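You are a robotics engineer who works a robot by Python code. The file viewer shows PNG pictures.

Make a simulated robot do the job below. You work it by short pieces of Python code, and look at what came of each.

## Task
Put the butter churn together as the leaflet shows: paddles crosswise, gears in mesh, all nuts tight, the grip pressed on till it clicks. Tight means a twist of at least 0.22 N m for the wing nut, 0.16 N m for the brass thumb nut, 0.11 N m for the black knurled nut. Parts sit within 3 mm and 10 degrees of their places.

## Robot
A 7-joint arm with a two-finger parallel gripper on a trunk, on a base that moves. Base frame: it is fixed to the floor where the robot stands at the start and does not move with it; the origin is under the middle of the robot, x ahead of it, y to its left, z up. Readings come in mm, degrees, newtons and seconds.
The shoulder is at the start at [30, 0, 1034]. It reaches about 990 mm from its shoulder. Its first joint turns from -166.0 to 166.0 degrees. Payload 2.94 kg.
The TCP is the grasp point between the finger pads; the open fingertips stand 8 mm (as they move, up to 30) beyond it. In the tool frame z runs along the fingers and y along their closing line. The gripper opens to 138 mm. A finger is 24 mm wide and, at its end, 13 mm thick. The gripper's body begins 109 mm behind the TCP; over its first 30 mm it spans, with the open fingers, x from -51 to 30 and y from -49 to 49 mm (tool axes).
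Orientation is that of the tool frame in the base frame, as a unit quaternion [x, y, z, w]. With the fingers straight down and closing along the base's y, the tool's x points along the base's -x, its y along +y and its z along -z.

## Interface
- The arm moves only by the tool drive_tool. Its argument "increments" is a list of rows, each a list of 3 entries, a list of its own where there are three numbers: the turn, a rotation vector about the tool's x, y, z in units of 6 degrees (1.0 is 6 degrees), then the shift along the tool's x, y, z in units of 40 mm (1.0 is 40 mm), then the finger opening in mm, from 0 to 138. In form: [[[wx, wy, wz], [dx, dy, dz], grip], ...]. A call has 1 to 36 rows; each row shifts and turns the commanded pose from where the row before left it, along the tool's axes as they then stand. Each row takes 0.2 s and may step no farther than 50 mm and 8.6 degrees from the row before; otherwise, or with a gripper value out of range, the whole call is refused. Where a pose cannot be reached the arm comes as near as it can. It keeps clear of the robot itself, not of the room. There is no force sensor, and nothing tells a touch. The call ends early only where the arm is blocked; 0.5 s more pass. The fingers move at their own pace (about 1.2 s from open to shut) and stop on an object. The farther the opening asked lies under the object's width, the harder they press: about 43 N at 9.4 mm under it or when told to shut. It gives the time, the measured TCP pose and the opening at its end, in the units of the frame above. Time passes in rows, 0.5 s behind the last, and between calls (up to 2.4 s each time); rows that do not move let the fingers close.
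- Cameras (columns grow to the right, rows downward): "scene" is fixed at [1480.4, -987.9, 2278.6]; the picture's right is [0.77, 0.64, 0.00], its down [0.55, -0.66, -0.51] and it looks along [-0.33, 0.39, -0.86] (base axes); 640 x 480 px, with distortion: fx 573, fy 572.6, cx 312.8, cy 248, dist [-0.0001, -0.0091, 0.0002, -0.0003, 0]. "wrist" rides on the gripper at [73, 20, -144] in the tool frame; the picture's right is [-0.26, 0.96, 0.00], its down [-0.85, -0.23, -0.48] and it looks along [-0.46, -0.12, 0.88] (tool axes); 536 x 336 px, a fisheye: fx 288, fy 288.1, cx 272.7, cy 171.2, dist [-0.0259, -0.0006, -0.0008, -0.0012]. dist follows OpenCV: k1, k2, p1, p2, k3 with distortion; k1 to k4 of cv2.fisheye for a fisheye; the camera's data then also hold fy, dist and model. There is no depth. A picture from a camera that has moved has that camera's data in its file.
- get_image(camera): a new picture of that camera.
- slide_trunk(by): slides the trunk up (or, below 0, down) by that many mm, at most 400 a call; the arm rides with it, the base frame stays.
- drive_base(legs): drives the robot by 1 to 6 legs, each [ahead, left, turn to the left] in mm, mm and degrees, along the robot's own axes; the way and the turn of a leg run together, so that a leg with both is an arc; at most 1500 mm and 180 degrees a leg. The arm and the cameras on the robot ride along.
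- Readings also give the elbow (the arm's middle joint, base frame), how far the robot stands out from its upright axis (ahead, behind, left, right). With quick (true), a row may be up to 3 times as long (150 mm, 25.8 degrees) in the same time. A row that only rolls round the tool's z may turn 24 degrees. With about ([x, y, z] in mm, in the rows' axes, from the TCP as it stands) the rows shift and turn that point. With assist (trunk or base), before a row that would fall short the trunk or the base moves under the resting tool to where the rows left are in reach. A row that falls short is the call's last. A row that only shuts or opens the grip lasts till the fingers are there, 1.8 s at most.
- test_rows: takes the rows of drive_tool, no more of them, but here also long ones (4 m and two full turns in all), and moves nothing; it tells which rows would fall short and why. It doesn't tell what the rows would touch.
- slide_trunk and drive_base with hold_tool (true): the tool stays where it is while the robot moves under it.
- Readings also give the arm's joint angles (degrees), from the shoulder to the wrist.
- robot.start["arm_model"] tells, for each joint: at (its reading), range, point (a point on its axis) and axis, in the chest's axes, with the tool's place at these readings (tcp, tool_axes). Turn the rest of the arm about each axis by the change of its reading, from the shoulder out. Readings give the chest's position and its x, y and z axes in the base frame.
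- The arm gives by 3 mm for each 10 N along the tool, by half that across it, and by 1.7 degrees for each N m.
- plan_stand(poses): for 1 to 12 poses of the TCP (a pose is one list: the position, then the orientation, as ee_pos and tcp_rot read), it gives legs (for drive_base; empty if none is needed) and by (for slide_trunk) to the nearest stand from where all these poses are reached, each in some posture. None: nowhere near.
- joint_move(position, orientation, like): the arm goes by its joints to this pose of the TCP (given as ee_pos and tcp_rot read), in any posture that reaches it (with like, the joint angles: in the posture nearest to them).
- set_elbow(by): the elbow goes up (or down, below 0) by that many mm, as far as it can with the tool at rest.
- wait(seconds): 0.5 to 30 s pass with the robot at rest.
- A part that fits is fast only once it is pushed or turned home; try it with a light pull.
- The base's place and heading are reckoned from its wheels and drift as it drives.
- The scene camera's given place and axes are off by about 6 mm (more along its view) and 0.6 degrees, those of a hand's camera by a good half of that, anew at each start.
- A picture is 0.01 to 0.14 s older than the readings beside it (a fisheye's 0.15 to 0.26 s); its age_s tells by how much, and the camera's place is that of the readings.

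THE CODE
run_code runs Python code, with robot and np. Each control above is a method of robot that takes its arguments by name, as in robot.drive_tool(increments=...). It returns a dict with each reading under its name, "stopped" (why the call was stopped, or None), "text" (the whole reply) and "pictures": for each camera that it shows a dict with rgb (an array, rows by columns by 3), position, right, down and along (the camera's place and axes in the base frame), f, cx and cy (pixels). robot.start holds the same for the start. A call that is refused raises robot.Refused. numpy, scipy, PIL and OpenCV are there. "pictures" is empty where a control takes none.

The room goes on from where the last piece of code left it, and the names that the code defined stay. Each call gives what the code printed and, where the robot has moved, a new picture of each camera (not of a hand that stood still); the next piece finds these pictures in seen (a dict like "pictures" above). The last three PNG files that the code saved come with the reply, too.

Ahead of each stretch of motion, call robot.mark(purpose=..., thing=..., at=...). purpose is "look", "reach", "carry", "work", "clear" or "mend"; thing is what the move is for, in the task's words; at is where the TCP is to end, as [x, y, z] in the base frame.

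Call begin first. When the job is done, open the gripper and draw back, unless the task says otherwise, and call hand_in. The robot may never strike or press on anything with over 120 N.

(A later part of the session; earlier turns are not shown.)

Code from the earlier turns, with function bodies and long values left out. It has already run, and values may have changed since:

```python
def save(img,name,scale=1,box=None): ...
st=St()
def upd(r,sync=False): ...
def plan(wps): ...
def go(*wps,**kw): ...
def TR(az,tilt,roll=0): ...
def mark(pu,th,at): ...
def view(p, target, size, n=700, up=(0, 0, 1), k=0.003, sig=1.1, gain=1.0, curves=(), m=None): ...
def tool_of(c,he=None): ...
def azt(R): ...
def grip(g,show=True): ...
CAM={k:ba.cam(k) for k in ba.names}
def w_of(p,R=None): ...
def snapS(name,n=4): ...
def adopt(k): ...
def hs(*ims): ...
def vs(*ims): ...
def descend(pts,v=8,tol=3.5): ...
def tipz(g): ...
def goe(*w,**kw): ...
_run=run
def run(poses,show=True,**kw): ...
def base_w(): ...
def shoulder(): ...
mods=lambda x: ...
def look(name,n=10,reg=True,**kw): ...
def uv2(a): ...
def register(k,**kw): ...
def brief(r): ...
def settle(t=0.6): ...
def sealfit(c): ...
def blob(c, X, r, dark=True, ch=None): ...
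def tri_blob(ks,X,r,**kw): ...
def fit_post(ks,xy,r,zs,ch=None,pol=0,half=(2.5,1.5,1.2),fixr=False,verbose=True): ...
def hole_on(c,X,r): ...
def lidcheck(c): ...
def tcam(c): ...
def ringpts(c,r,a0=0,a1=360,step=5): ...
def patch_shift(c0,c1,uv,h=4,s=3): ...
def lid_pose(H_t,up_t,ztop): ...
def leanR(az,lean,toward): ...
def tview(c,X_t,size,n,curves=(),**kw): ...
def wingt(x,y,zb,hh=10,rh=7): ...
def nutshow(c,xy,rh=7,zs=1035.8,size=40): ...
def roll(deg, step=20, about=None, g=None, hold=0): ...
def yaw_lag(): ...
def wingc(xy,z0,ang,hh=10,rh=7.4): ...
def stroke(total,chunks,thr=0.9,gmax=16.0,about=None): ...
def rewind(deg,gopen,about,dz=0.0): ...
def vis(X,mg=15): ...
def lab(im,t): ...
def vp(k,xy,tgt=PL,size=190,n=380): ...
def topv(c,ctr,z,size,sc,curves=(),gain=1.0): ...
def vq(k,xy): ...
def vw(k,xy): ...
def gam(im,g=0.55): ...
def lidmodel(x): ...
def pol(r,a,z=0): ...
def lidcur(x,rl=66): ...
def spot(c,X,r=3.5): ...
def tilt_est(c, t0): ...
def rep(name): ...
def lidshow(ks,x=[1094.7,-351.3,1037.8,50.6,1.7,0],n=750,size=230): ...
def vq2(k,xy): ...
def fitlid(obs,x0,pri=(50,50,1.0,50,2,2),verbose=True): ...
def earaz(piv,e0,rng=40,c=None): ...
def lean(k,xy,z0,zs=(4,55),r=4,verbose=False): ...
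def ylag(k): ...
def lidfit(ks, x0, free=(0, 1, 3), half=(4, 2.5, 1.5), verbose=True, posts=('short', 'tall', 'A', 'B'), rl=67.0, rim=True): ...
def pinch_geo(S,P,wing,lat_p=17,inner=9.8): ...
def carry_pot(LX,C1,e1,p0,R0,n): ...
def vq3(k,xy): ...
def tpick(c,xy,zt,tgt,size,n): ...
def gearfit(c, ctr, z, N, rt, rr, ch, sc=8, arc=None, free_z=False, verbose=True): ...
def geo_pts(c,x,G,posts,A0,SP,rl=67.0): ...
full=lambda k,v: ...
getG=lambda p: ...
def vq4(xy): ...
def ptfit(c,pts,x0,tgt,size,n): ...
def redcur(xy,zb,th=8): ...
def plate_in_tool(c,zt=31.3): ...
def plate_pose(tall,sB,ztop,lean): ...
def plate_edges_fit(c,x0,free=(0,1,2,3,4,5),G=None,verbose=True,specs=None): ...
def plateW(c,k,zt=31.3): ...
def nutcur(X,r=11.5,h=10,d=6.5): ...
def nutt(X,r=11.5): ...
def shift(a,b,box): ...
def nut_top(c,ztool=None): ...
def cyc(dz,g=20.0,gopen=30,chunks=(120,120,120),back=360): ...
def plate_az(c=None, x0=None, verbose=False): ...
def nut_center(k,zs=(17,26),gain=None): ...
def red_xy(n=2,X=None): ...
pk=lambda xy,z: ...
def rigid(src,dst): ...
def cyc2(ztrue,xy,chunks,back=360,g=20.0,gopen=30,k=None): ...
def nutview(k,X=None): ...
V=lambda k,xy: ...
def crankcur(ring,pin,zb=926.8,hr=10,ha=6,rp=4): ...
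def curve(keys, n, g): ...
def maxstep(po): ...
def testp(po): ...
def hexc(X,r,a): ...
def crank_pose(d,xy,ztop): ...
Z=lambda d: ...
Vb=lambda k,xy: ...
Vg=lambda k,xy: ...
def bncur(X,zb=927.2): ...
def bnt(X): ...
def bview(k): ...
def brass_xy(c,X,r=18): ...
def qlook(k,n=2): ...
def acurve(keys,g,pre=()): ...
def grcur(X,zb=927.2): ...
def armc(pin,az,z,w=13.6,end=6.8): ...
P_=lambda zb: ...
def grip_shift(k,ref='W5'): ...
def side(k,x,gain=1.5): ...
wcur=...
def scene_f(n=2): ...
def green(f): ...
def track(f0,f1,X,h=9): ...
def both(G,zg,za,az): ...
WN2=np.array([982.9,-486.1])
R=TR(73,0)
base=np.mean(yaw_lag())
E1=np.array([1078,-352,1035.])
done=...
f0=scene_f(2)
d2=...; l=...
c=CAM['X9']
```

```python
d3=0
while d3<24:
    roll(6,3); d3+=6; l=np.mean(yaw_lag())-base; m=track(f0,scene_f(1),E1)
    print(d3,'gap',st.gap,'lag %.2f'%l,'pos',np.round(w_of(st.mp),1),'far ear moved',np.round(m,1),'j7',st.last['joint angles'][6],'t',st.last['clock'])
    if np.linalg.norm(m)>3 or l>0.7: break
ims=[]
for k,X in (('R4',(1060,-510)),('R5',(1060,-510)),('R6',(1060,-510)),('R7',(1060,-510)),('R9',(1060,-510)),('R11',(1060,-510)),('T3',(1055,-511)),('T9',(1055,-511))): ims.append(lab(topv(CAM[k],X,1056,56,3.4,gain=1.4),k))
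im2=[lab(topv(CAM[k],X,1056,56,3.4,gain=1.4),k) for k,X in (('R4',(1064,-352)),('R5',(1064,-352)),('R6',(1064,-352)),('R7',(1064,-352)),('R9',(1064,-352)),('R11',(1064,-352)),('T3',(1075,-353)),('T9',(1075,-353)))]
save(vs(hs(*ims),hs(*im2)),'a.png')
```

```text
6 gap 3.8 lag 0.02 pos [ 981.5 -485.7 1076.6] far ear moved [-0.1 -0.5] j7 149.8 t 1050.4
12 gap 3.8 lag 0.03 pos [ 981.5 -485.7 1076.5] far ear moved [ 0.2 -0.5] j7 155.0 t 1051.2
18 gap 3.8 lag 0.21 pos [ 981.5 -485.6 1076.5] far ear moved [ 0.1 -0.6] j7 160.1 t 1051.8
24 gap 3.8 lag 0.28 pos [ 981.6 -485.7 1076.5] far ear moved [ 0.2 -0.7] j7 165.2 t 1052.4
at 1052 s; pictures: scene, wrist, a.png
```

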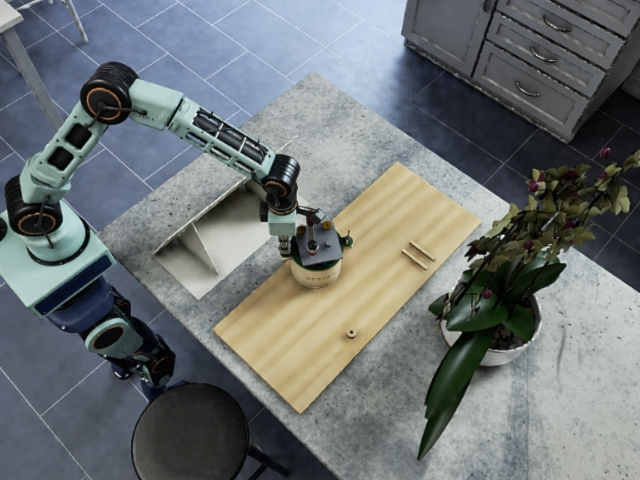

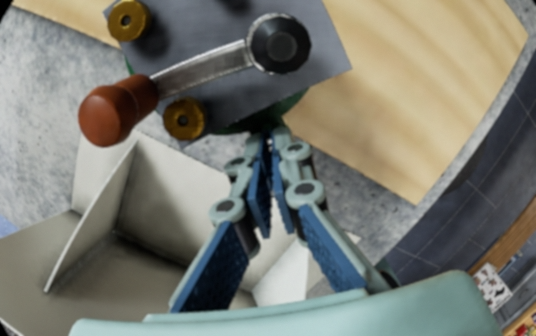

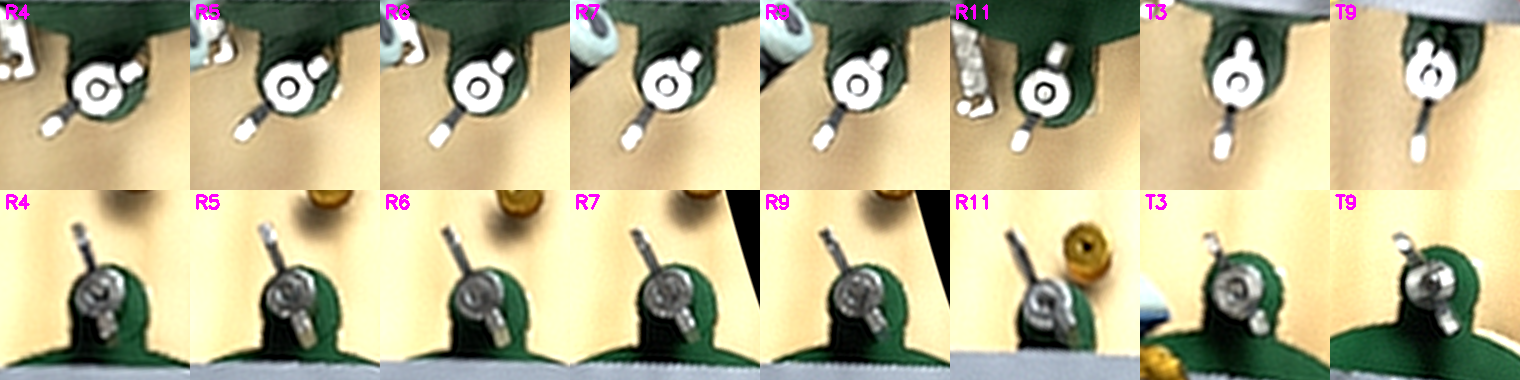

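```python
settle(0.5); look('X10',n=2); tp_,tR_=tool_of(CAM['X10']); ez=tp_[2]-st.p[2]; p0=st.p.copy()
run([(p0,st.R,14),(p0+[0,0,14],st.R,14)],False); roll(-180,24); settle(0.5); look('X11',n=3); c=CAM['X11']
save(view(c,[*WN2,1050],60,700,gain=1.7,curves=wcur(WN2,73-214)),'a.png'); print(azt(st.R))
```

```text
X10 n 769 med px 0.15 tool [ 981.39 -486.23 1076.12] [-140.79    0.17    0.06] d [-0.05 -0.01 -0.28  1.38 -0.3   0.13] sd [0.05 0.04 0.03 0.2  0.35 0.2 ] vs cmd 
   true - cmd [-1.51 -0.13 -2.18] [-0.16  0.09  0.21]
X11 n 1772 med px 0.13 tool [ 981.36 -485.5  1091.11] [38.91  0.02 -0.19] d [ 0.12 -0.11 -0.18  0.59  0.06  1.11] sd [0.01 0.02 0.01 0.1  0.1  0.09] vs cmd 
   true - cmd [-1.54  0.6  -1.19] [-0.14 -0.14 -0.09]
[39.  0.  0.]
at 1057 s; pictures: scene, wrist, a.png
```

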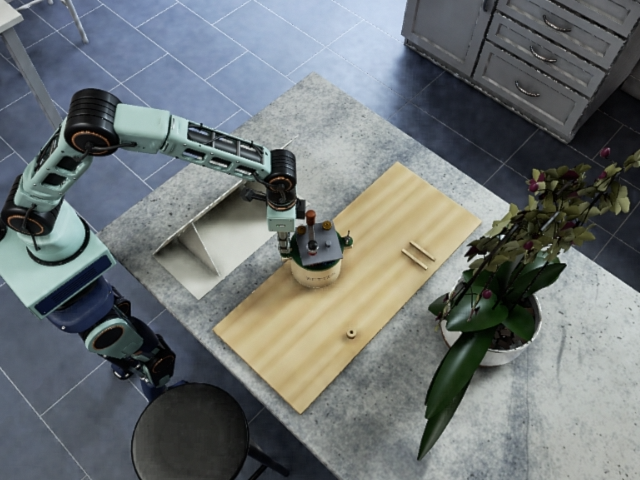

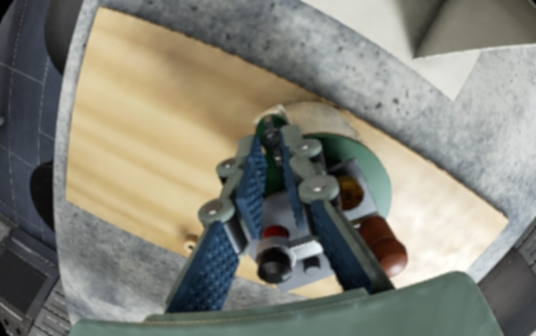

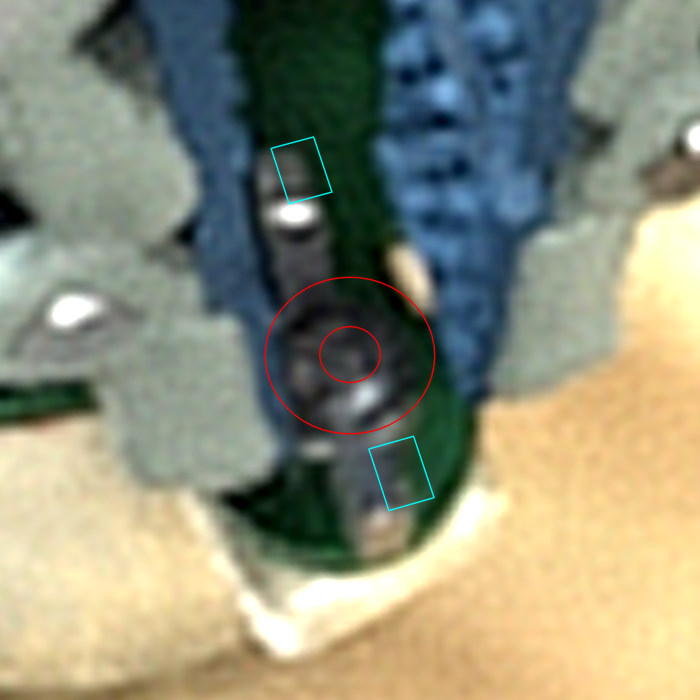

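```python
import inspect
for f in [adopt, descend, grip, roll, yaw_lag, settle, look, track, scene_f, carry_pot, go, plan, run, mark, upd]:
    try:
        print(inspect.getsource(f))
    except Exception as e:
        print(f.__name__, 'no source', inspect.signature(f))
print({k:v for k,v in st.items() if k not in ('text','pictures')})
```

```text
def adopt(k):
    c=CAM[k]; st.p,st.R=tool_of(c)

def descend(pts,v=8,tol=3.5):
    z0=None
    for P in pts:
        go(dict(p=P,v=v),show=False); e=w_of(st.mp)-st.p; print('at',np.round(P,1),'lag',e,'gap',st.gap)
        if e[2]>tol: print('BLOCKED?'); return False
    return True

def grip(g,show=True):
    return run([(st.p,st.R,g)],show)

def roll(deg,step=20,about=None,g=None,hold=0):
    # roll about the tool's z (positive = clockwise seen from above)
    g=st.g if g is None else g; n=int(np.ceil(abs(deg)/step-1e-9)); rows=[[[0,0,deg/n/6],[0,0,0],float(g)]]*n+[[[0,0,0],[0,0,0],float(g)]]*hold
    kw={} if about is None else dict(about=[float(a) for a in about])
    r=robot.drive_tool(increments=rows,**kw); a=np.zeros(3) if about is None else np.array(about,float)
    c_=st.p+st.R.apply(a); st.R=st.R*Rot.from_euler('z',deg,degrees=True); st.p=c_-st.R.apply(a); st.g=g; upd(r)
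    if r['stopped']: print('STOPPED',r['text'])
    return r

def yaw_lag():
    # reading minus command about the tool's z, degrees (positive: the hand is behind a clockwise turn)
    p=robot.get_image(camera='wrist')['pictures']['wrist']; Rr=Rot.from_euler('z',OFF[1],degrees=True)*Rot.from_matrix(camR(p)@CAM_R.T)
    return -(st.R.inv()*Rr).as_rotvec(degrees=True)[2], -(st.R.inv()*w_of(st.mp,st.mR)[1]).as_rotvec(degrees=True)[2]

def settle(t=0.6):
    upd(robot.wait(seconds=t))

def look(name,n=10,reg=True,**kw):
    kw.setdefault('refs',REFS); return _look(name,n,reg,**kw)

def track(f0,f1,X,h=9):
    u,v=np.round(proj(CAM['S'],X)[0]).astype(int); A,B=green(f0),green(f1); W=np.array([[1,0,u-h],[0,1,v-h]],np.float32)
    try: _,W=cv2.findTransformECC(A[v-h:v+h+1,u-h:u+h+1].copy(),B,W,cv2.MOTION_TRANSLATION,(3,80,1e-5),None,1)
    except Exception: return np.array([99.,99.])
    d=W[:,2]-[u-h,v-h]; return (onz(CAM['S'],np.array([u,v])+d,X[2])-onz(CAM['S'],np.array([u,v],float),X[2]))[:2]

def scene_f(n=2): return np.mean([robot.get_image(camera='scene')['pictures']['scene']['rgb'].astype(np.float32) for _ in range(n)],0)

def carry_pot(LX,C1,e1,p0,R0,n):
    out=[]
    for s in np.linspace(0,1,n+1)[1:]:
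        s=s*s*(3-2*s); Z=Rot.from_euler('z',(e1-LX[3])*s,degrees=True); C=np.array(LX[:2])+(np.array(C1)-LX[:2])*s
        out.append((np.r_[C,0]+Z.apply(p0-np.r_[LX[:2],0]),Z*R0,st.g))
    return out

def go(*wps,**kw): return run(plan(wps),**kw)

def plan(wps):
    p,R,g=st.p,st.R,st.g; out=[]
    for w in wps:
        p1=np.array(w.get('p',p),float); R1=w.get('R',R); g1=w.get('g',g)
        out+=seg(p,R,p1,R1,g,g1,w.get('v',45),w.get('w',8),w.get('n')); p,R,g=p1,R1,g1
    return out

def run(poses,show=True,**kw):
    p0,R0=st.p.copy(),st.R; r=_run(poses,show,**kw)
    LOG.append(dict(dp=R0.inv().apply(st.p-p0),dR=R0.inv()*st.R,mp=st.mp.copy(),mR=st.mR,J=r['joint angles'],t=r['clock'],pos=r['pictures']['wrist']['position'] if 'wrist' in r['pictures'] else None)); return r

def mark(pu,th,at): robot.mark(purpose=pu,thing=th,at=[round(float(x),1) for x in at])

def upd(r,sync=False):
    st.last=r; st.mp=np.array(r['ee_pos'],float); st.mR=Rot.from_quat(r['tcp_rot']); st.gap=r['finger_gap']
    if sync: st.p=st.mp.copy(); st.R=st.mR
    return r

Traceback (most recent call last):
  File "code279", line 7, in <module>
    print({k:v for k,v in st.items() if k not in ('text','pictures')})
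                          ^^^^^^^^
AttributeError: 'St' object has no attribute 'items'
at 1057 s; pictures: none, as the robot has not moved
```

```python
print(st.p,azt(st.R),st.g,st.gap,st.last['joint angles'])
look('Y1',8); c=CAM['Y1']; print(tool_of(c)[0],azt(tool_of(c)[1]))
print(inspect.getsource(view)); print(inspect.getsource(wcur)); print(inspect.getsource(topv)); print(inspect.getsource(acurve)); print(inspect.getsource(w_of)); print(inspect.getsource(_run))
print(WN2,E1,base)
im=view(c,[981.5,-485.8,1050],90,700,gain=1.5)
save(hs([im]),'a.png')
```

```text
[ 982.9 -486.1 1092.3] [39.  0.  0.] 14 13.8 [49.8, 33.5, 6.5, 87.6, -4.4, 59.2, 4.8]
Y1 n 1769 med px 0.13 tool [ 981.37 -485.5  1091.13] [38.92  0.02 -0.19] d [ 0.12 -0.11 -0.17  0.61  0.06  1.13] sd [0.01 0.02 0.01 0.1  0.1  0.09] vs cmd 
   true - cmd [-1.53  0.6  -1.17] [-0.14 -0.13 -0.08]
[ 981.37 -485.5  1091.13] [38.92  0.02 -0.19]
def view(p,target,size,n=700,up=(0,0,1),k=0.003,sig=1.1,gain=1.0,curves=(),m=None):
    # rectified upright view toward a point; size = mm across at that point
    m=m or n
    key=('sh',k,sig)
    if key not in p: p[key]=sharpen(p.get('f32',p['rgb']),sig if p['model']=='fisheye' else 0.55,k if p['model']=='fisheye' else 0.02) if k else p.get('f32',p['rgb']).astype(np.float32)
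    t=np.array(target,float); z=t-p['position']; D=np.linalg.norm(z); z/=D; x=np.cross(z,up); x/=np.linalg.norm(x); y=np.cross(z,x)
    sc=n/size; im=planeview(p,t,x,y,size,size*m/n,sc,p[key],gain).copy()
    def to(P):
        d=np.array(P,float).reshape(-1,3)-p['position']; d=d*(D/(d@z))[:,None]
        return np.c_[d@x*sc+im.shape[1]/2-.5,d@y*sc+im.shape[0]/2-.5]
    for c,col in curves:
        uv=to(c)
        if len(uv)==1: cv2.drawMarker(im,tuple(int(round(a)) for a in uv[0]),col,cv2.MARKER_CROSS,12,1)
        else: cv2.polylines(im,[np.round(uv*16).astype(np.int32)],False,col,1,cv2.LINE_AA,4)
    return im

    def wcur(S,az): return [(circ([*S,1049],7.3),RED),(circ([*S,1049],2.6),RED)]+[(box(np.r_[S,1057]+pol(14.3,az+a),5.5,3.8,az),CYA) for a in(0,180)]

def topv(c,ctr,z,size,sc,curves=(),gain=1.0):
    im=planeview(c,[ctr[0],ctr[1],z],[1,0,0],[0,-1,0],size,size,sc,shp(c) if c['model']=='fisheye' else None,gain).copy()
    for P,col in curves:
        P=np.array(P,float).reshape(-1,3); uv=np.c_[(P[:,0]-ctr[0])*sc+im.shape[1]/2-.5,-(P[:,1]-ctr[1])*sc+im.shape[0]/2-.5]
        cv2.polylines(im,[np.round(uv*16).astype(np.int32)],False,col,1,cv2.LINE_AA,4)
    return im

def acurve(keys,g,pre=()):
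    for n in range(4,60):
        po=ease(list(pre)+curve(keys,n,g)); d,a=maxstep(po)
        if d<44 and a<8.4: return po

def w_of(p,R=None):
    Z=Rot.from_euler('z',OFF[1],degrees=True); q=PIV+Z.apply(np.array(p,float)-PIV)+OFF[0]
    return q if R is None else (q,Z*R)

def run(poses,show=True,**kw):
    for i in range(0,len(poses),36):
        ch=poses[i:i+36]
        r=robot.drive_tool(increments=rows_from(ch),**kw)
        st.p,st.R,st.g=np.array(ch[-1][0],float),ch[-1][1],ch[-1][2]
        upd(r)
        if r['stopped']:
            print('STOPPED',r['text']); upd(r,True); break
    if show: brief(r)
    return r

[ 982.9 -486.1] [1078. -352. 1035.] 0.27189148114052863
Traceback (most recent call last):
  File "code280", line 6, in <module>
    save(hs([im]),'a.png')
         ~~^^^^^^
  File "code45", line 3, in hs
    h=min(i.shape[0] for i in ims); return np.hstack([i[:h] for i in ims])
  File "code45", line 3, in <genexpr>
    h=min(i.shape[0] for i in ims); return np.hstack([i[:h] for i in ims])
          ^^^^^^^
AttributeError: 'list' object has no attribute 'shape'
at 1057 s; pictures: none, as the robot has not moved
```

```python
im=view(c,[981.5,-485.8,1050],90,700,gain=1.5,curves=wcur([981.5,-485.8],39))
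im2=view(c,[1020,-430,1060],260,700,gain=1.3)
save(hs(im,im2),'a.png')
```

```text
at 1057 s; pictures: a.png
```

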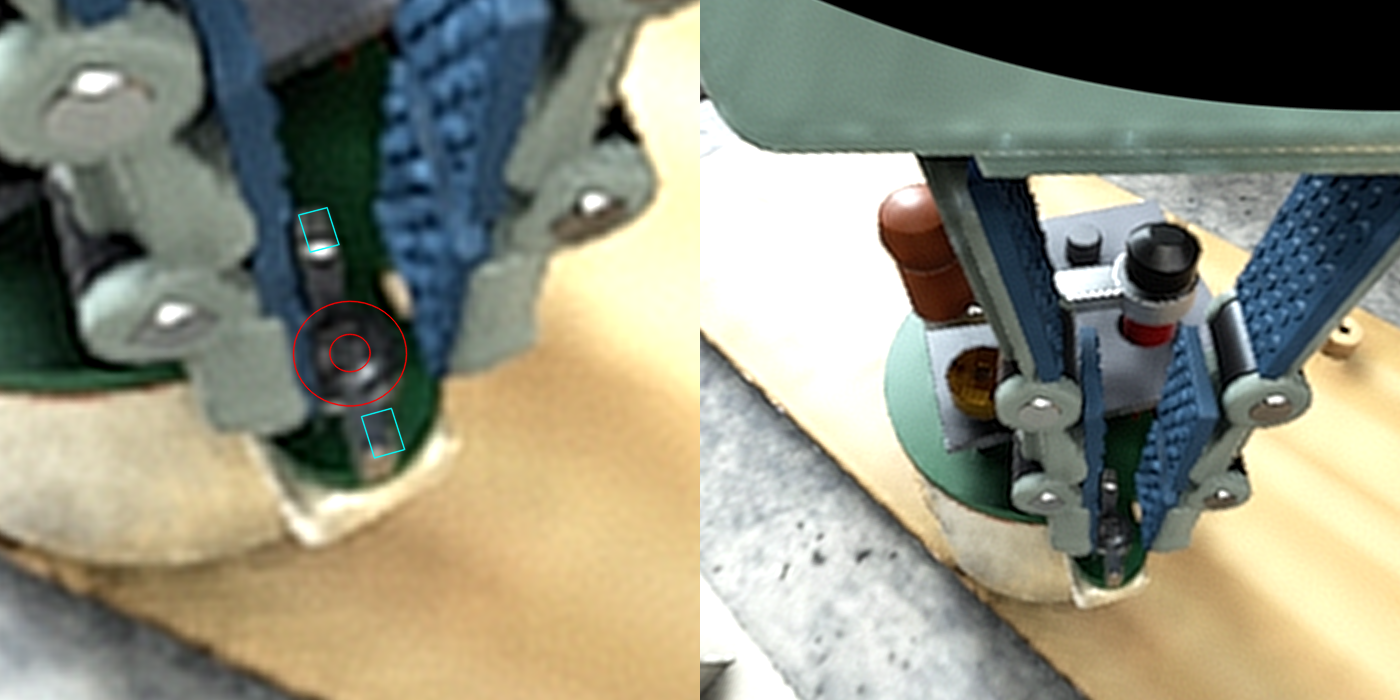

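```python
adopt('Y1')
P=np.array([981.4,-485.7,1077.0])
mark('reach','near wing nut',P)
go(dict(p=P,R=TR(39,0),v=8),show=False); settle(0.5)
look('Y2',6); print('z true',tool_of(CAM['Y2'])[0], 'cmd',st.p)
base=np.mean(yaw_lag()); print('base',base)
im=view(CAM['Y2'],[981.5,-485.8,1050],90,700,gain=1.5,curves=wcur([981.5,-485.8],39))
save(im,'a.png')
```

```text
Y2 n 1563 med px 0.13 tool [ 982.26 -486.42 1077.3 ] [38.8   0.02 -0.21] d [ 0.08 -0.1  -0.27 -0.17  0.58 -0.04] sd [0.02 0.02 0.01 0.11 0.11 0.1 ] vs cmd 
   true - cmd [ 0.86 -0.72  0.3 ] [-0.15 -0.15 -0.2 ]
z true [ 982.26 -486.42 1077.3 ] cmd [ 981.4 -485.7 1077. ]
base 0.06741259773161315
at 1058 s; pictures: scene, wrist, a.png
```

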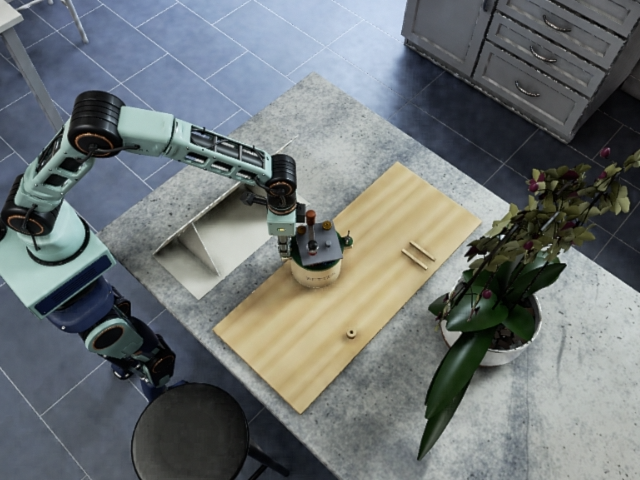

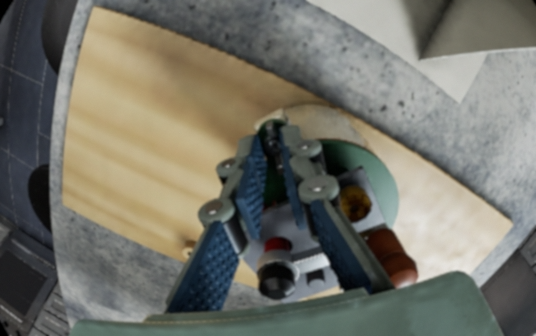

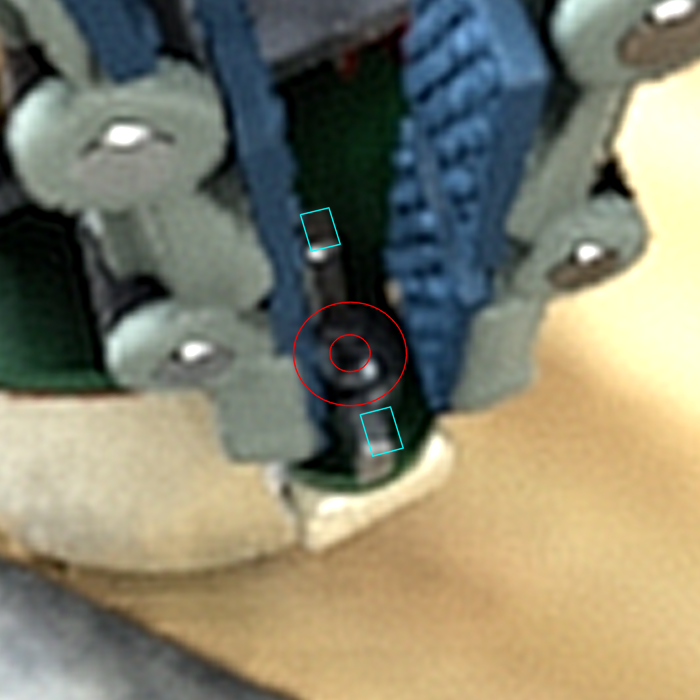

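```python
mark('work','near wing nut',st.p)
grip(0,show=False); print('gap',st.gap, 'lag',np.mean(yaw_lag()))
f0=scene_f(2); tot=0
for k in range(14):
    d=12 if k==0 or lg<0.35 else 4
    roll(d,6); tot+=d
    lg=np.mean([np.mean(yaw_lag()) for _ in range(2)])-base; mv=track(f0,scene_f(),E1)
    print(tot,'lag',round(lg,2),'far ear',np.round(mv,1),'gap',st.gap,'j7',st.last['joint angles'][6])
    if lg>0.68 or np.linalg.norm(mv)>2.5 or st.last['joint angles'][6]>155: break
```

```text
gap 4.0 lag 0.11269890629424836
12 lag 0.2 far ear [ 0.1 -0.2] gap 4.0 j7 14.9
24 lag 0.49 far ear [0.1 0.2] gap 4.0 j7 25.1
28 lag 0.65 far ear [0.1 0.2] gap 4.0 j7 28.4
32 lag 0.3 far ear [0.3 0.3] gap 4.0 j7 32.5
44 lag 0.25 far ear [0.  0.2] gap 4.0 j7 43.2
56 lag 0.34 far ear [ 0.1 -0.1] gap 4.0 j7 53.7
68 lag 0.34 far ear [0.1 0.1] gap 4.0 j7 65.1
80 lag 0.04 far ear [0.  0.3] gap 4.0 j7 75.9
92 lag 0.54 far ear [0.2 0.1] gap 4.0 j7 86.1
96 lag 0.27 far ear [0.2 0.1] gap 4.0 j7 89.8
108 lag 0.14 far ear [0.1 0.1] gap 4.0 j7 100.4
120 lag 0.36 far ear [ 0.4 -0.4] gap 4.0 j7 110.8
124 lag 0.16 far ear [0.4 0.1] gap 4.0 j7 114.6
136 lag 0.23 far ear [ 0.3 -0. ] gap 4.0 j7 125.0
at 1102 s; pictures: scene, wrist
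```

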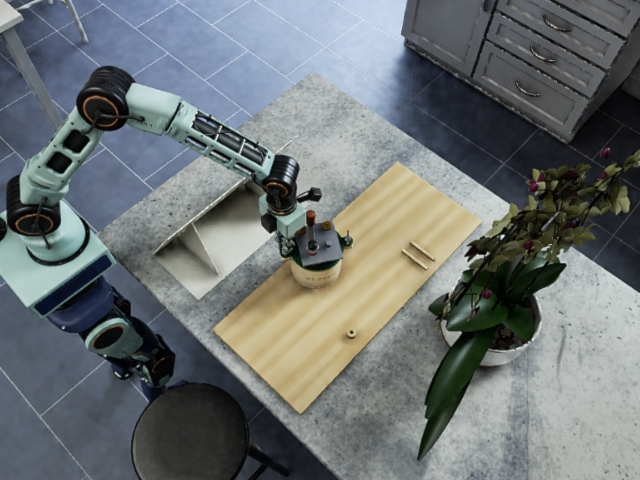

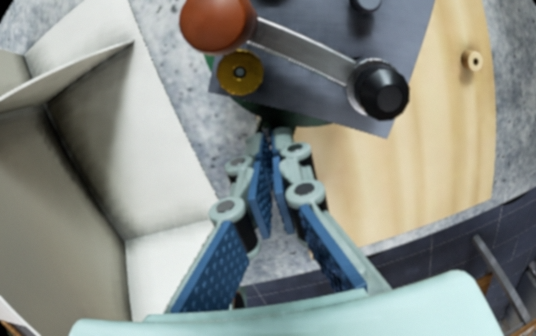

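```python
look('Y3',8); c=CAM['Y3']; print(tool_of(c)[0],azt(tool_of(c)[1]),st.p,azt(st.R))
im=view(c,[981.5,-485.8,1045],70,700,gain=2.5)
snapS('SY3'); s=CAM['SY3']
im2=view(s,[1029,-422,1040],240,700,gain=1.3)
save(hs(im,im2),'a.png')
print([k for k in CAM.keys()][-60:])
```

```text
Y3 n 371 med px 0.12 tool [ 981.81 -486.65 1077.15] [-96.9   -0.03  -0.17] d [-0.05 -0.11 -0.24  0.2  -0.15  0.83] sd [0.04 0.05 0.02 0.32 0.21 0.2 ] vs cmd 
   true - cmd [ 0.41 -0.95  0.15] [0.05 0.16 0.1 ]
[ 981.81 -486.65 1077.15] [-96.9   -0.03  -0.17] [ 981.4 -485.7 1077. ] [-97.  -0.  -0.]
['T4', 'T5', 'T6', 'T7', 'T8', 'T9', 'T10', 'T11', 'U1', 'U2', 'U3', 'U4', 'U5', 'U6', 'U7', 'V1', 'S29', 'V2', 'V3', 'V4', 'V5', 'V6', 'V7', 'V8', 'V9', 'tmp', 'V10', 'V11', 'V12', 'W1', 'W2', 'W3', 'W4', 'W5', 'W60', 'W61', 'W62', 'W70', 'W71', 'W80', 'W81', 'W9', 'X1', 'S30', 'X2', 'X3', 'X4', 'X5', 'S31', 'X6', 'X7', 'X8', 'S32', 'X9', 'X10', 'X11', 'Y1', 'Y2', 'Y3', 'SY3']
at 1113 s; pictures: a.png
```

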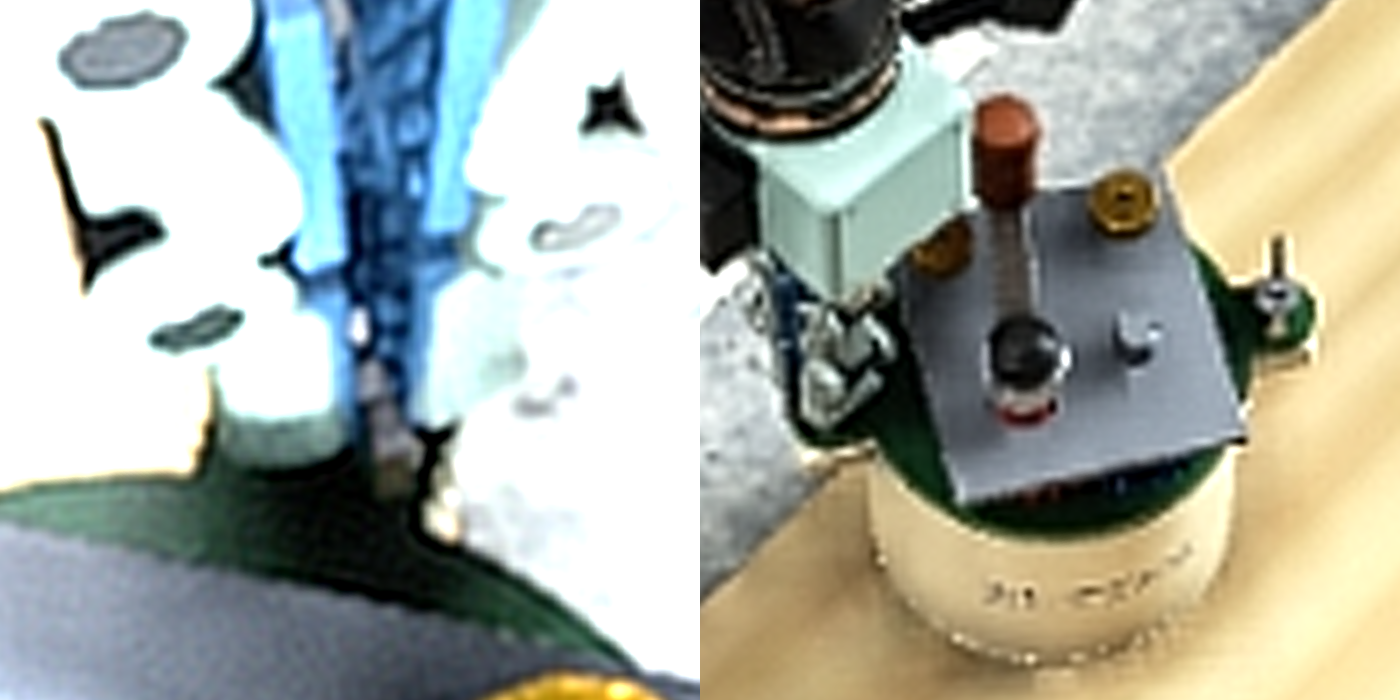

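```python
mark('work','near wing nut',st.p)
f0=scene_f(2)
for d in (22,22):
    roll(d,6); tot+=d
    lg=np.mean([np.mean(yaw_lag()) for _ in range(2)])-base; mv=track(f0,scene_f(),E1)
    print(tot,'lag',round(lg,2),'far ear',np.round(mv,1),'gap',st.gap,'j',st.last['joint angles'])
    if lg>0.68 or np.linalg.norm(mv)>2.5 or st.last['joint angles'][6]>155: break
settle(0.5); look('Y4',6)
```

```text
158 lag 0.44 far ear [0.1 0.1] gap 4.0 j [26.3, 37.3, -27.8, 88.4, 19.3, 59.2, 145.3]
180 lag 0.17 far ear [0.2 0. ] gap 4.0 j [23.1, 38.5, -32.9, 88.4, 23.3, 60.1, 164.6]
Y4 n 798 med px 0.15 tool [ 981.94 -487.42 1077.12] [-141.08    0.03   -0.23] d [-0.04  0.   -0.39  1.1   0.51  1.02] sd [0.05 0.04 0.03 0.21 0.34 0.21] vs cmd 
   true - cmd [ 0.54 -1.72  0.12] [ 0.16  0.17 -0.08]
at 1122 s; pictures: scene, wrist
```

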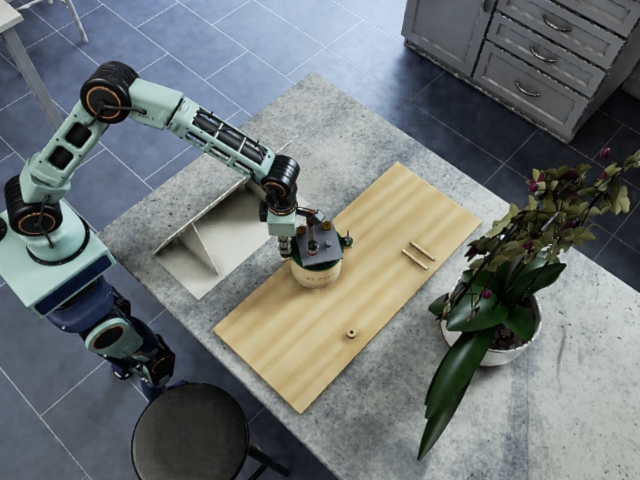

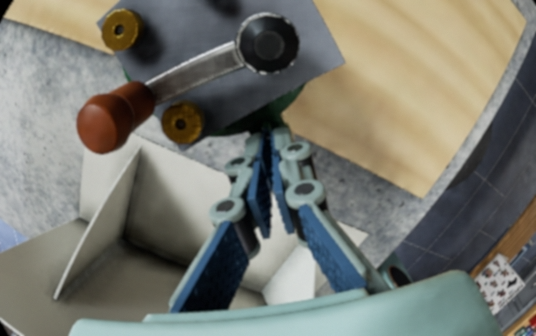

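```python
P=np.array([981.4,-485.7,1091.0])
mark('reach','near wing nut',P)
grip(14,show=False)
go(dict(p=P,v=14),show=False)
roll(-180,23); settle(0.6)
look('Y5',8); print(st.last['joint angles'])
ims=[]
for k in ('Y1','Y5'):
    ims.append(view(CAM[k],[981.5,-485.8,1048],60,700,gain=1.8,curves=wcur([981.5,-485.8],39)))
save(hs(*ims),'a.png')
```

```text
Y5 n 1787 med px 0.13 tool [ 981.39 -485.94 1090.6 ] [38.9   0.16 -0.  ] d [ 0.07 -0.12 -0.22 -0.71  0.37  0.07] sd [0.01 0.02 0.01 0.1  0.1  0.09] vs cmd 
   true - cmd [-0.01 -0.24 -0.4 ] [ 0.1  -0.13 -0.1 ]
[48.9, 33.4, 5.0, 87.9, -3.3, 58.8, 3.8]
at 1127 s; pictures: scene, wrist, a.png
```

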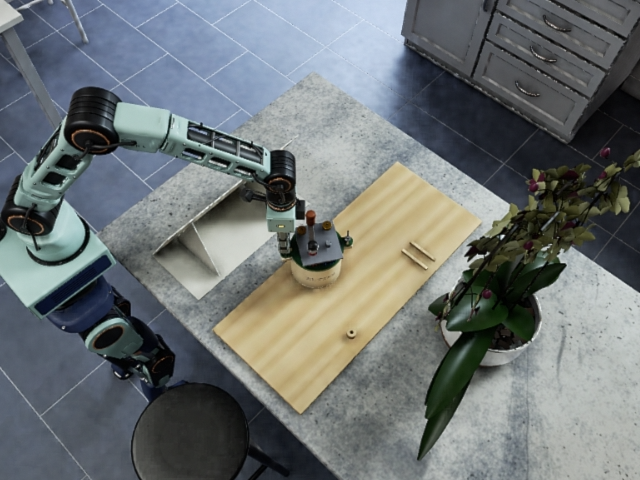

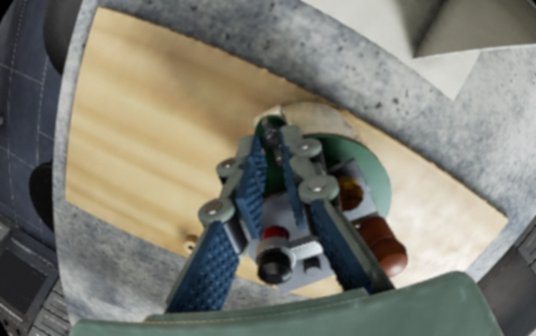

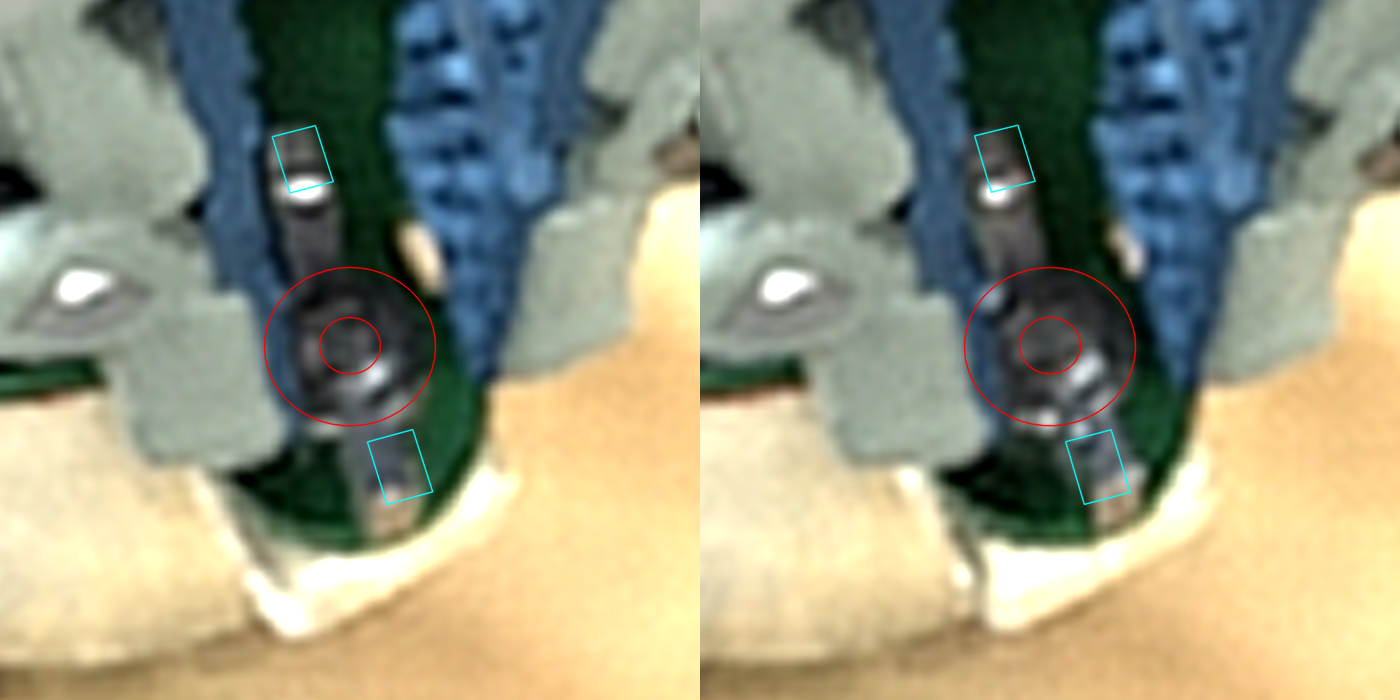

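```python
for k,c in list(CAM.items())[-170:]:
    try:
        if c['model']=='fisheye':
            p,R=tool_of(c); print(k,np.round(p).astype(int),np.round(azt(R)).astype(int),end=' | ')
        else: print('\n',k,'scene',end=' | ')
    except Exception as e: print(k,'?',end=' | ')
```

```text
H9 [1145 -286 1072] [110   0   0] | H10 [1146 -287 1070] [110   0   0] | H11 [1146 -290 1071] [-70   0   0] | H12 [1145 -287 1070] [110   0   0] | H13 [1145 -287 1069] [110   0   0] | H14 [1145 -287 1069] [95  0  0] | H15 [1145 -288 1069] [95  0  0] | H16 [1141 -261 1143] [110   0   0] | 
 S10 scene | I1 [1101  -18  990] [180   0   0] | I2 [ 990 -288  971] [-50   0   0] | I3 [1233 -195  988] [-45   0   0] | I4 [1225 -179 1016] [-45   0   0] | J0 [ 550   75 1280] [-1  0  0] | 
 S11 scene | J1 [ 583 -642 1280] [112   0   0] | 
 S12 scene | J2 [1001 -677  980] [-45   0   0] | K1 [1074 -518  992] [86  0  0] | K2 [1075 -519  967] [86  0  0] | K3 [1048 -415 1107] [140   0   0] | K4 [1046 -414 1084] [140   0   0] | K5 [1047 -416 1079] [140   0   0] | K6 [1047 -416 1077] [140   0   0] | 
 S13 scene | K7 [1047 -416 1076] [140   0   0] | K8 [1047 -416 1075] [140   0   0] | K9 [1047 -416 1073] [140   0   0] | K10 [1045 -417 1070] [100   0   0] | K11 [1042 -415 1069] [31  0  0] | 
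 S14 scene | K12 [1047 -411 1069] [-135    0    0] | K13 [1047 -411 1069] [-135    0    1] | K14 [1049 -483 1069] [-118   -1    0] | 
 S15 scene | K15 [1050 -484 1069] [-143   -1    0] | K16 [1047 -490 1073] [-145    0    0] | K17 [1047 -485 1069] [-144    0    0] | K18 [1048 -482 1068] [23  0  0] | 
 S16 scene | K19 [1048 -482 1068] [21  0  1] | K20 [1048 -482 1068] [21  0  1] | K21 [1048 -482 1068] [-37   0   1] | K22 [1048 -484 1069] [-50   0   0] | 
 S17 scene | L1 [1057 -453 1092] [-58   0   0] | L2 [1056 -454 1068] [-59   0   0] | L3 [1057 -453 1068] [-59   0   0] | L4 [1057 -453 1068] [-59   0   0] | 
 S18 scene | L5 [1035 -457 1068] [0 0 1] | 
 S19 scene | L6 [1037 -468 1068] [13  0  1] | 
 S20 scene | L7 [1062 -363 1093] [-51   0   0] | L8 [1063 -364 1069] [-52   0   0] | M1 [ 989 -290  985] [1 0 0] | M2 [1100 -430 1150] [60  0  0] | M3 [1098 -430 1130] [60  0  0] | M4 [1097 -429 1069] [60  0  0] | N1 [1105 -539  981] [131   0   0] | N2 [1063 -413 1096] [-176    0    0] | 
 S21 scene | N3 [1067 -411 1078] [-171    0    0] | N4 [1066 -412 1072] [-171    0    0] | N5 [1066 -412 1068] [-171    0    0] | O1 [1001 -597  992] [52  5  0] | 
 S22 scene | O2 [1096 -396 1121] [37  5  0] | O3 [1097 -398 1107] [38  5  0] | O4 [1098 -397 1091] [38  5  0] | O5 [1097 -398 1077] [37  5  0] | P1 [1127 -634 1009] [30  0  0] | 
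 S23 scene | P2 [1098 -436 1160] [28  0  0] | P3 [1095 -437 1145] [25  0  0] | P4 [1095 -438 1109] [25  0  0] | P5 [1095 -438 1097] [25  0  0] | P6 [1095 -438 1095] [17  0  0] | 
 S24 scene | Q1 [1049 -574 1109] [75  0  0] | Q2 [1004 -674  980] [140   0   0] | Q3 [1002 -674  962] [140   0   0] | Q4 [1088 -400 1153] [138   0  -2] | Q5 [1087 -399 1133] [138   0  -1] | Q6 [1086 -399 1116] [139   0   0] | Q7 [1086 -399 1099] [138   0   0] | 
 S25 scene | R1 [1072 -637  972] [160   0   0] | 
 S26 scene | R2 [1070 -639  960] [160   0   0] | R3 [1032 -453 1145] [-156    0    0] | 
 S27 scene | R3b [1032 -453 1145] [-156    0    0] | R3c [1032 -453 1145] [-156    0    0] | 
 S28 scene | R4 [1032 -453 1145] [-156    0    0] | R5 [1031 -460 1113] [-150    0    0] | R6 [1031 -461 1107] [-150    0    0] | R7 [1030 -461 1104] [-138    0    0] | R8 [1031 -461 1103] [-138    0    0] | R9 [1031 -461 1102] [-138    0    0] | R10 [1030 -461 1101] [-138    0    0] | R11 [1030 -461 1099] [177   0   0] | R12 [1030 -459 1102] [167   0   0] | T1 [1060 -249  983] [-148  -15    0] | T2 [1058 -251  960] [-148  -15    0] | T3 [1054 -387 1130] [-148  -15    0] | T4 [1037 -396 1114] [-148  -15    0] | T5 [1037 -397 1107] [-148  -15    0] | T6 [1038 -396 1106] [-148    0    0] | T7 [1040 -396 1105] [-140    0    0] | T8 [1040 -396 1105] [-141    0    0] | T9 [1040 -395 1102] [-141    0    0] | T10 [1040 -394 1102] [-5  0  0] | T11 [1040 -395 1102] [-65   0   0] | U1 [ 995 -529  991] [-172   -8    0] | U2 [ 998 -528  966] [-169   -8    0] | U3 [1026 -439 1153] [111  -8   0] | U4 [1027 -441 1137] [82 -8  0] | U5 [1026 -441 1131] [82 -8  0] | U6 [1025 -441 1125] [82 -8 -1] | U7 [1026 -442 1141] [82 -8  0] | V1 [1141 -698  978] [149   1   0] | 
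 S29 scene | V2 [1143 -697  961] [150   0   0] | V3 [1095 -454 1170] [-148    0    0] | V4 [1095 -453 1142] [-148    0    0] | V5 [1096 -454 1137] [-148    0    0] | V6 [1096 -453 1136] [-138    0    0] | V7 [1097 -453 1131] [-138    0    0] | V8 [1097 -453 1132] [-138    0    0] | V9 [1097 -452 1132] [-18   0   0] | tmp [1097 -452 1132] [-33   0   0] | V10 [1097 -452 1132] [-33   0   0] | V11 [1097 -453 1131] [-35   0   0] | V12 [1097 -453 1131] [-36   0   0] | W1 [1169 -518 1003] [55  0  0] | W2 [1169 -520  975] [55  0  0] | W3 [1029 -426 1185] [55  0  0] | W4 [1029 -429 1168] [55  0  0] | W5 [1029 -428 1144] [55  0  0] | W60 [1029 -427 1142] [55  0  0] | W61 [1028 -428 1141] [55  0  0] | W62 [1028 -428 1140] [55  0  0] | W70 [1027 -428 1138] [55  0  0] | W71 [1027 -428 1138] [55  0  0] | W80 [1030 -429 1147] [55  0  1] | W81 [1030 -429 1149] [55  0  1] | W9 [1029 -429 1146] [55  0  0] | X1 [1076 -352 1099] [120   1  -3] | 
 S30 scene | X2 [1074 -353 1074] [120   1  -3] | X3 [1074 -353 1074] [120   1  -3] | X4 [1075 -357 1076] [91  2 -3] | X5 [1074 -354 1076] [90  2 -3] | 
 S31 scene | X6 [ 984 -485 1098] [100   0   0] | X7 [ 982 -486 1077] [73  0  0] | X8 [ 982 -485 1077] [-9  0  0] | 
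 S32 scene | X9 [ 983 -486 1076] [-117    0    0] | X10 [ 981 -486 1076] [-141    0    0] | X11 [ 981 -486 1091] [39  0  0] | Y1 [ 981 -485 1091] [39  0  0] | Y2 [ 982 -486 1077] [39  0  0] | Y3 [ 982 -487 1077] [-97   0   0] | 
 SY3 scene | Y4 [ 982 -487 1077] [-141    0    0] | Y5 [ 981 -486 1091] [39  0  0] |
at 1127 s; pictures: none, as the robot has not moved
```

```python
ims=[]
for k,S in (('L1',[1057,-453]),('L7',[1062.5,-363.5]),('X1',[1074.5,-353]),('X6',[982,-485.5]),('X11',[981.5,-485.8]),('Y5',[981.5,-485.8])):
    ims.append(lab(view(CAM[k],[*S,1046],55,520,gain=1.8),k))
save(vs(hs(*ims[:3]),hs(*ims[3:])),'a.png')
```

```text
at 1127 s; pictures: a.png
```

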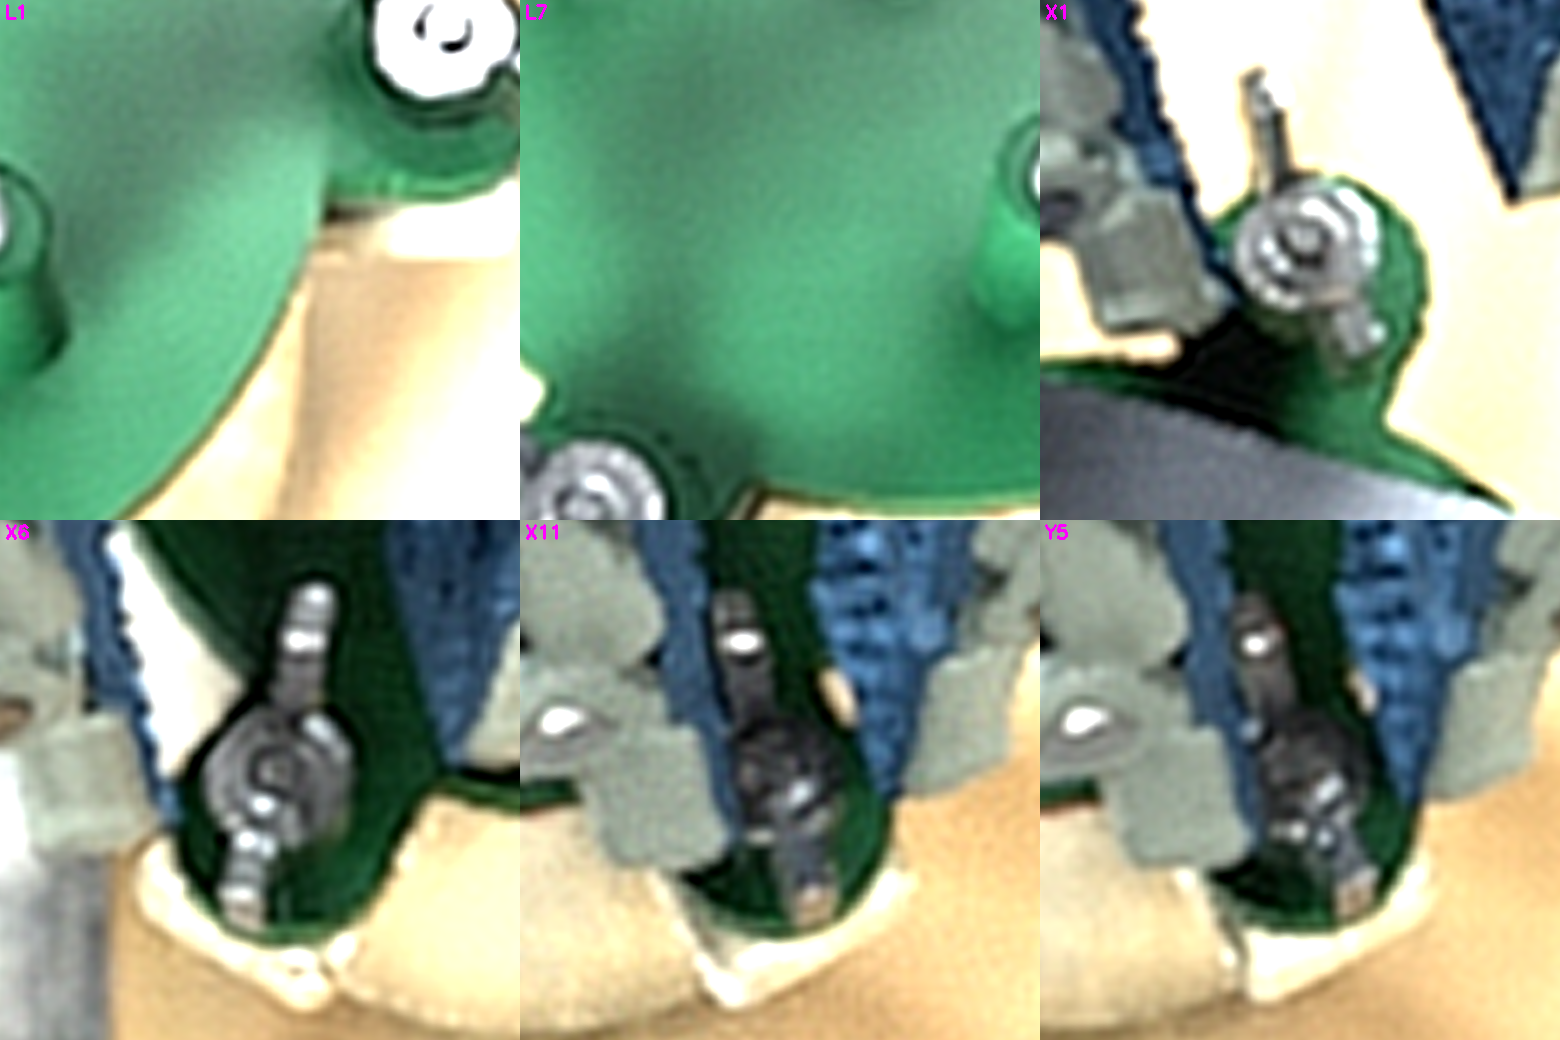

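```python
settle(6.0); look('Y6',8)
ims=[]
for k in ('Y1','Y5','Y6'):
    ims.append(lab(topv(CAM[k],[981.5,-485.8],1054,56,9,gain=2.0),k))
save(hs(*ims),'a.png')
```

```text
Y6 n 1773 med px 0.13 tool [ 981.43 -485.96 1090.57] [38.85  0.16 -0.  ] d [ 0.07 -0.11 -0.26 -0.68  0.37  0.04] sd [0.01 0.02 0.01 0.1  0.1  0.09] vs cmd 
   true - cmd [ 0.03 -0.26 -0.43] [ 0.1  -0.12 -0.15]
at 1133 s; pictures: scene, wrist, a.png
```

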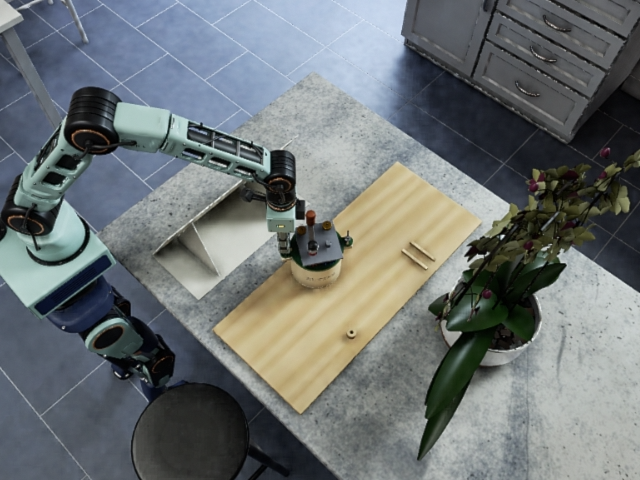

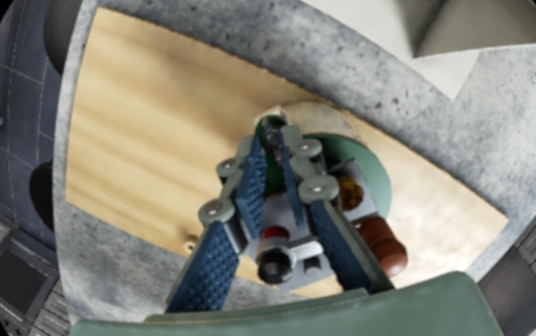

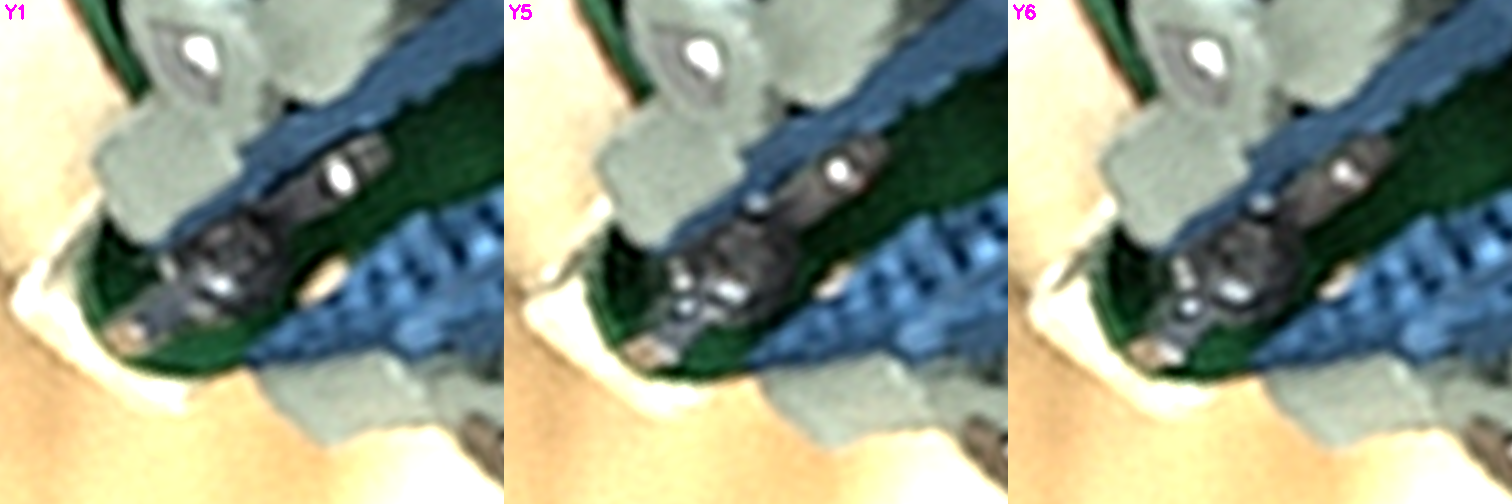

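```python
P=np.array([981.2,-485.9,1076.5])
mark('reach','near wing nut',P)
roll(-180,23); print(st.last['joint angles'])
settle(0.5); look('Y7',6); adopt('Y7')
go(dict(p=P,R=TR(219.5,0),v=8),show=False); settle(0.5); look('Y8',6)
base=np.mean(yaw_lag()); print('base',base)
im=view(CAM['Y8'],[981.5,-485.8,1050],90,700,gain=1.8,curves=wcur([981.5,-485.8],39))
save(im,'a.png')
```

```text
[75.5, 41.5, 45.6, 87.5, -31.6, 64.8, -156.8]
Y7 n 883 med px 0.15 tool [ 982.08 -488.11 1090.88] [-141.03    0.25    0.07] d [-0.08  0.04 -0.26  1.04  0.45  0.57] sd [0.05 0.04 0.03 0.21 0.31 0.25] vs cmd 
   true - cmd [ 0.68 -2.41 -0.12] [-0.21  0.15 -0.03]
Y8 n 784 med px 0.15 tool [ 981.37 -485.28 1076.69] [-140.59   -0.23    0.1 ] d [-0.09 -0.09 -0.31  1.4  -0.36  0.55] sd [0.05 0.04 0.03 0.21 0.34 0.23] vs cmd 
   true - cmd [0.17 0.62 0.19] [ 0.07 -0.24 -0.09]
base 0.18243193347683345
at 1143 s; pictures: scene, wrist, a.png
```

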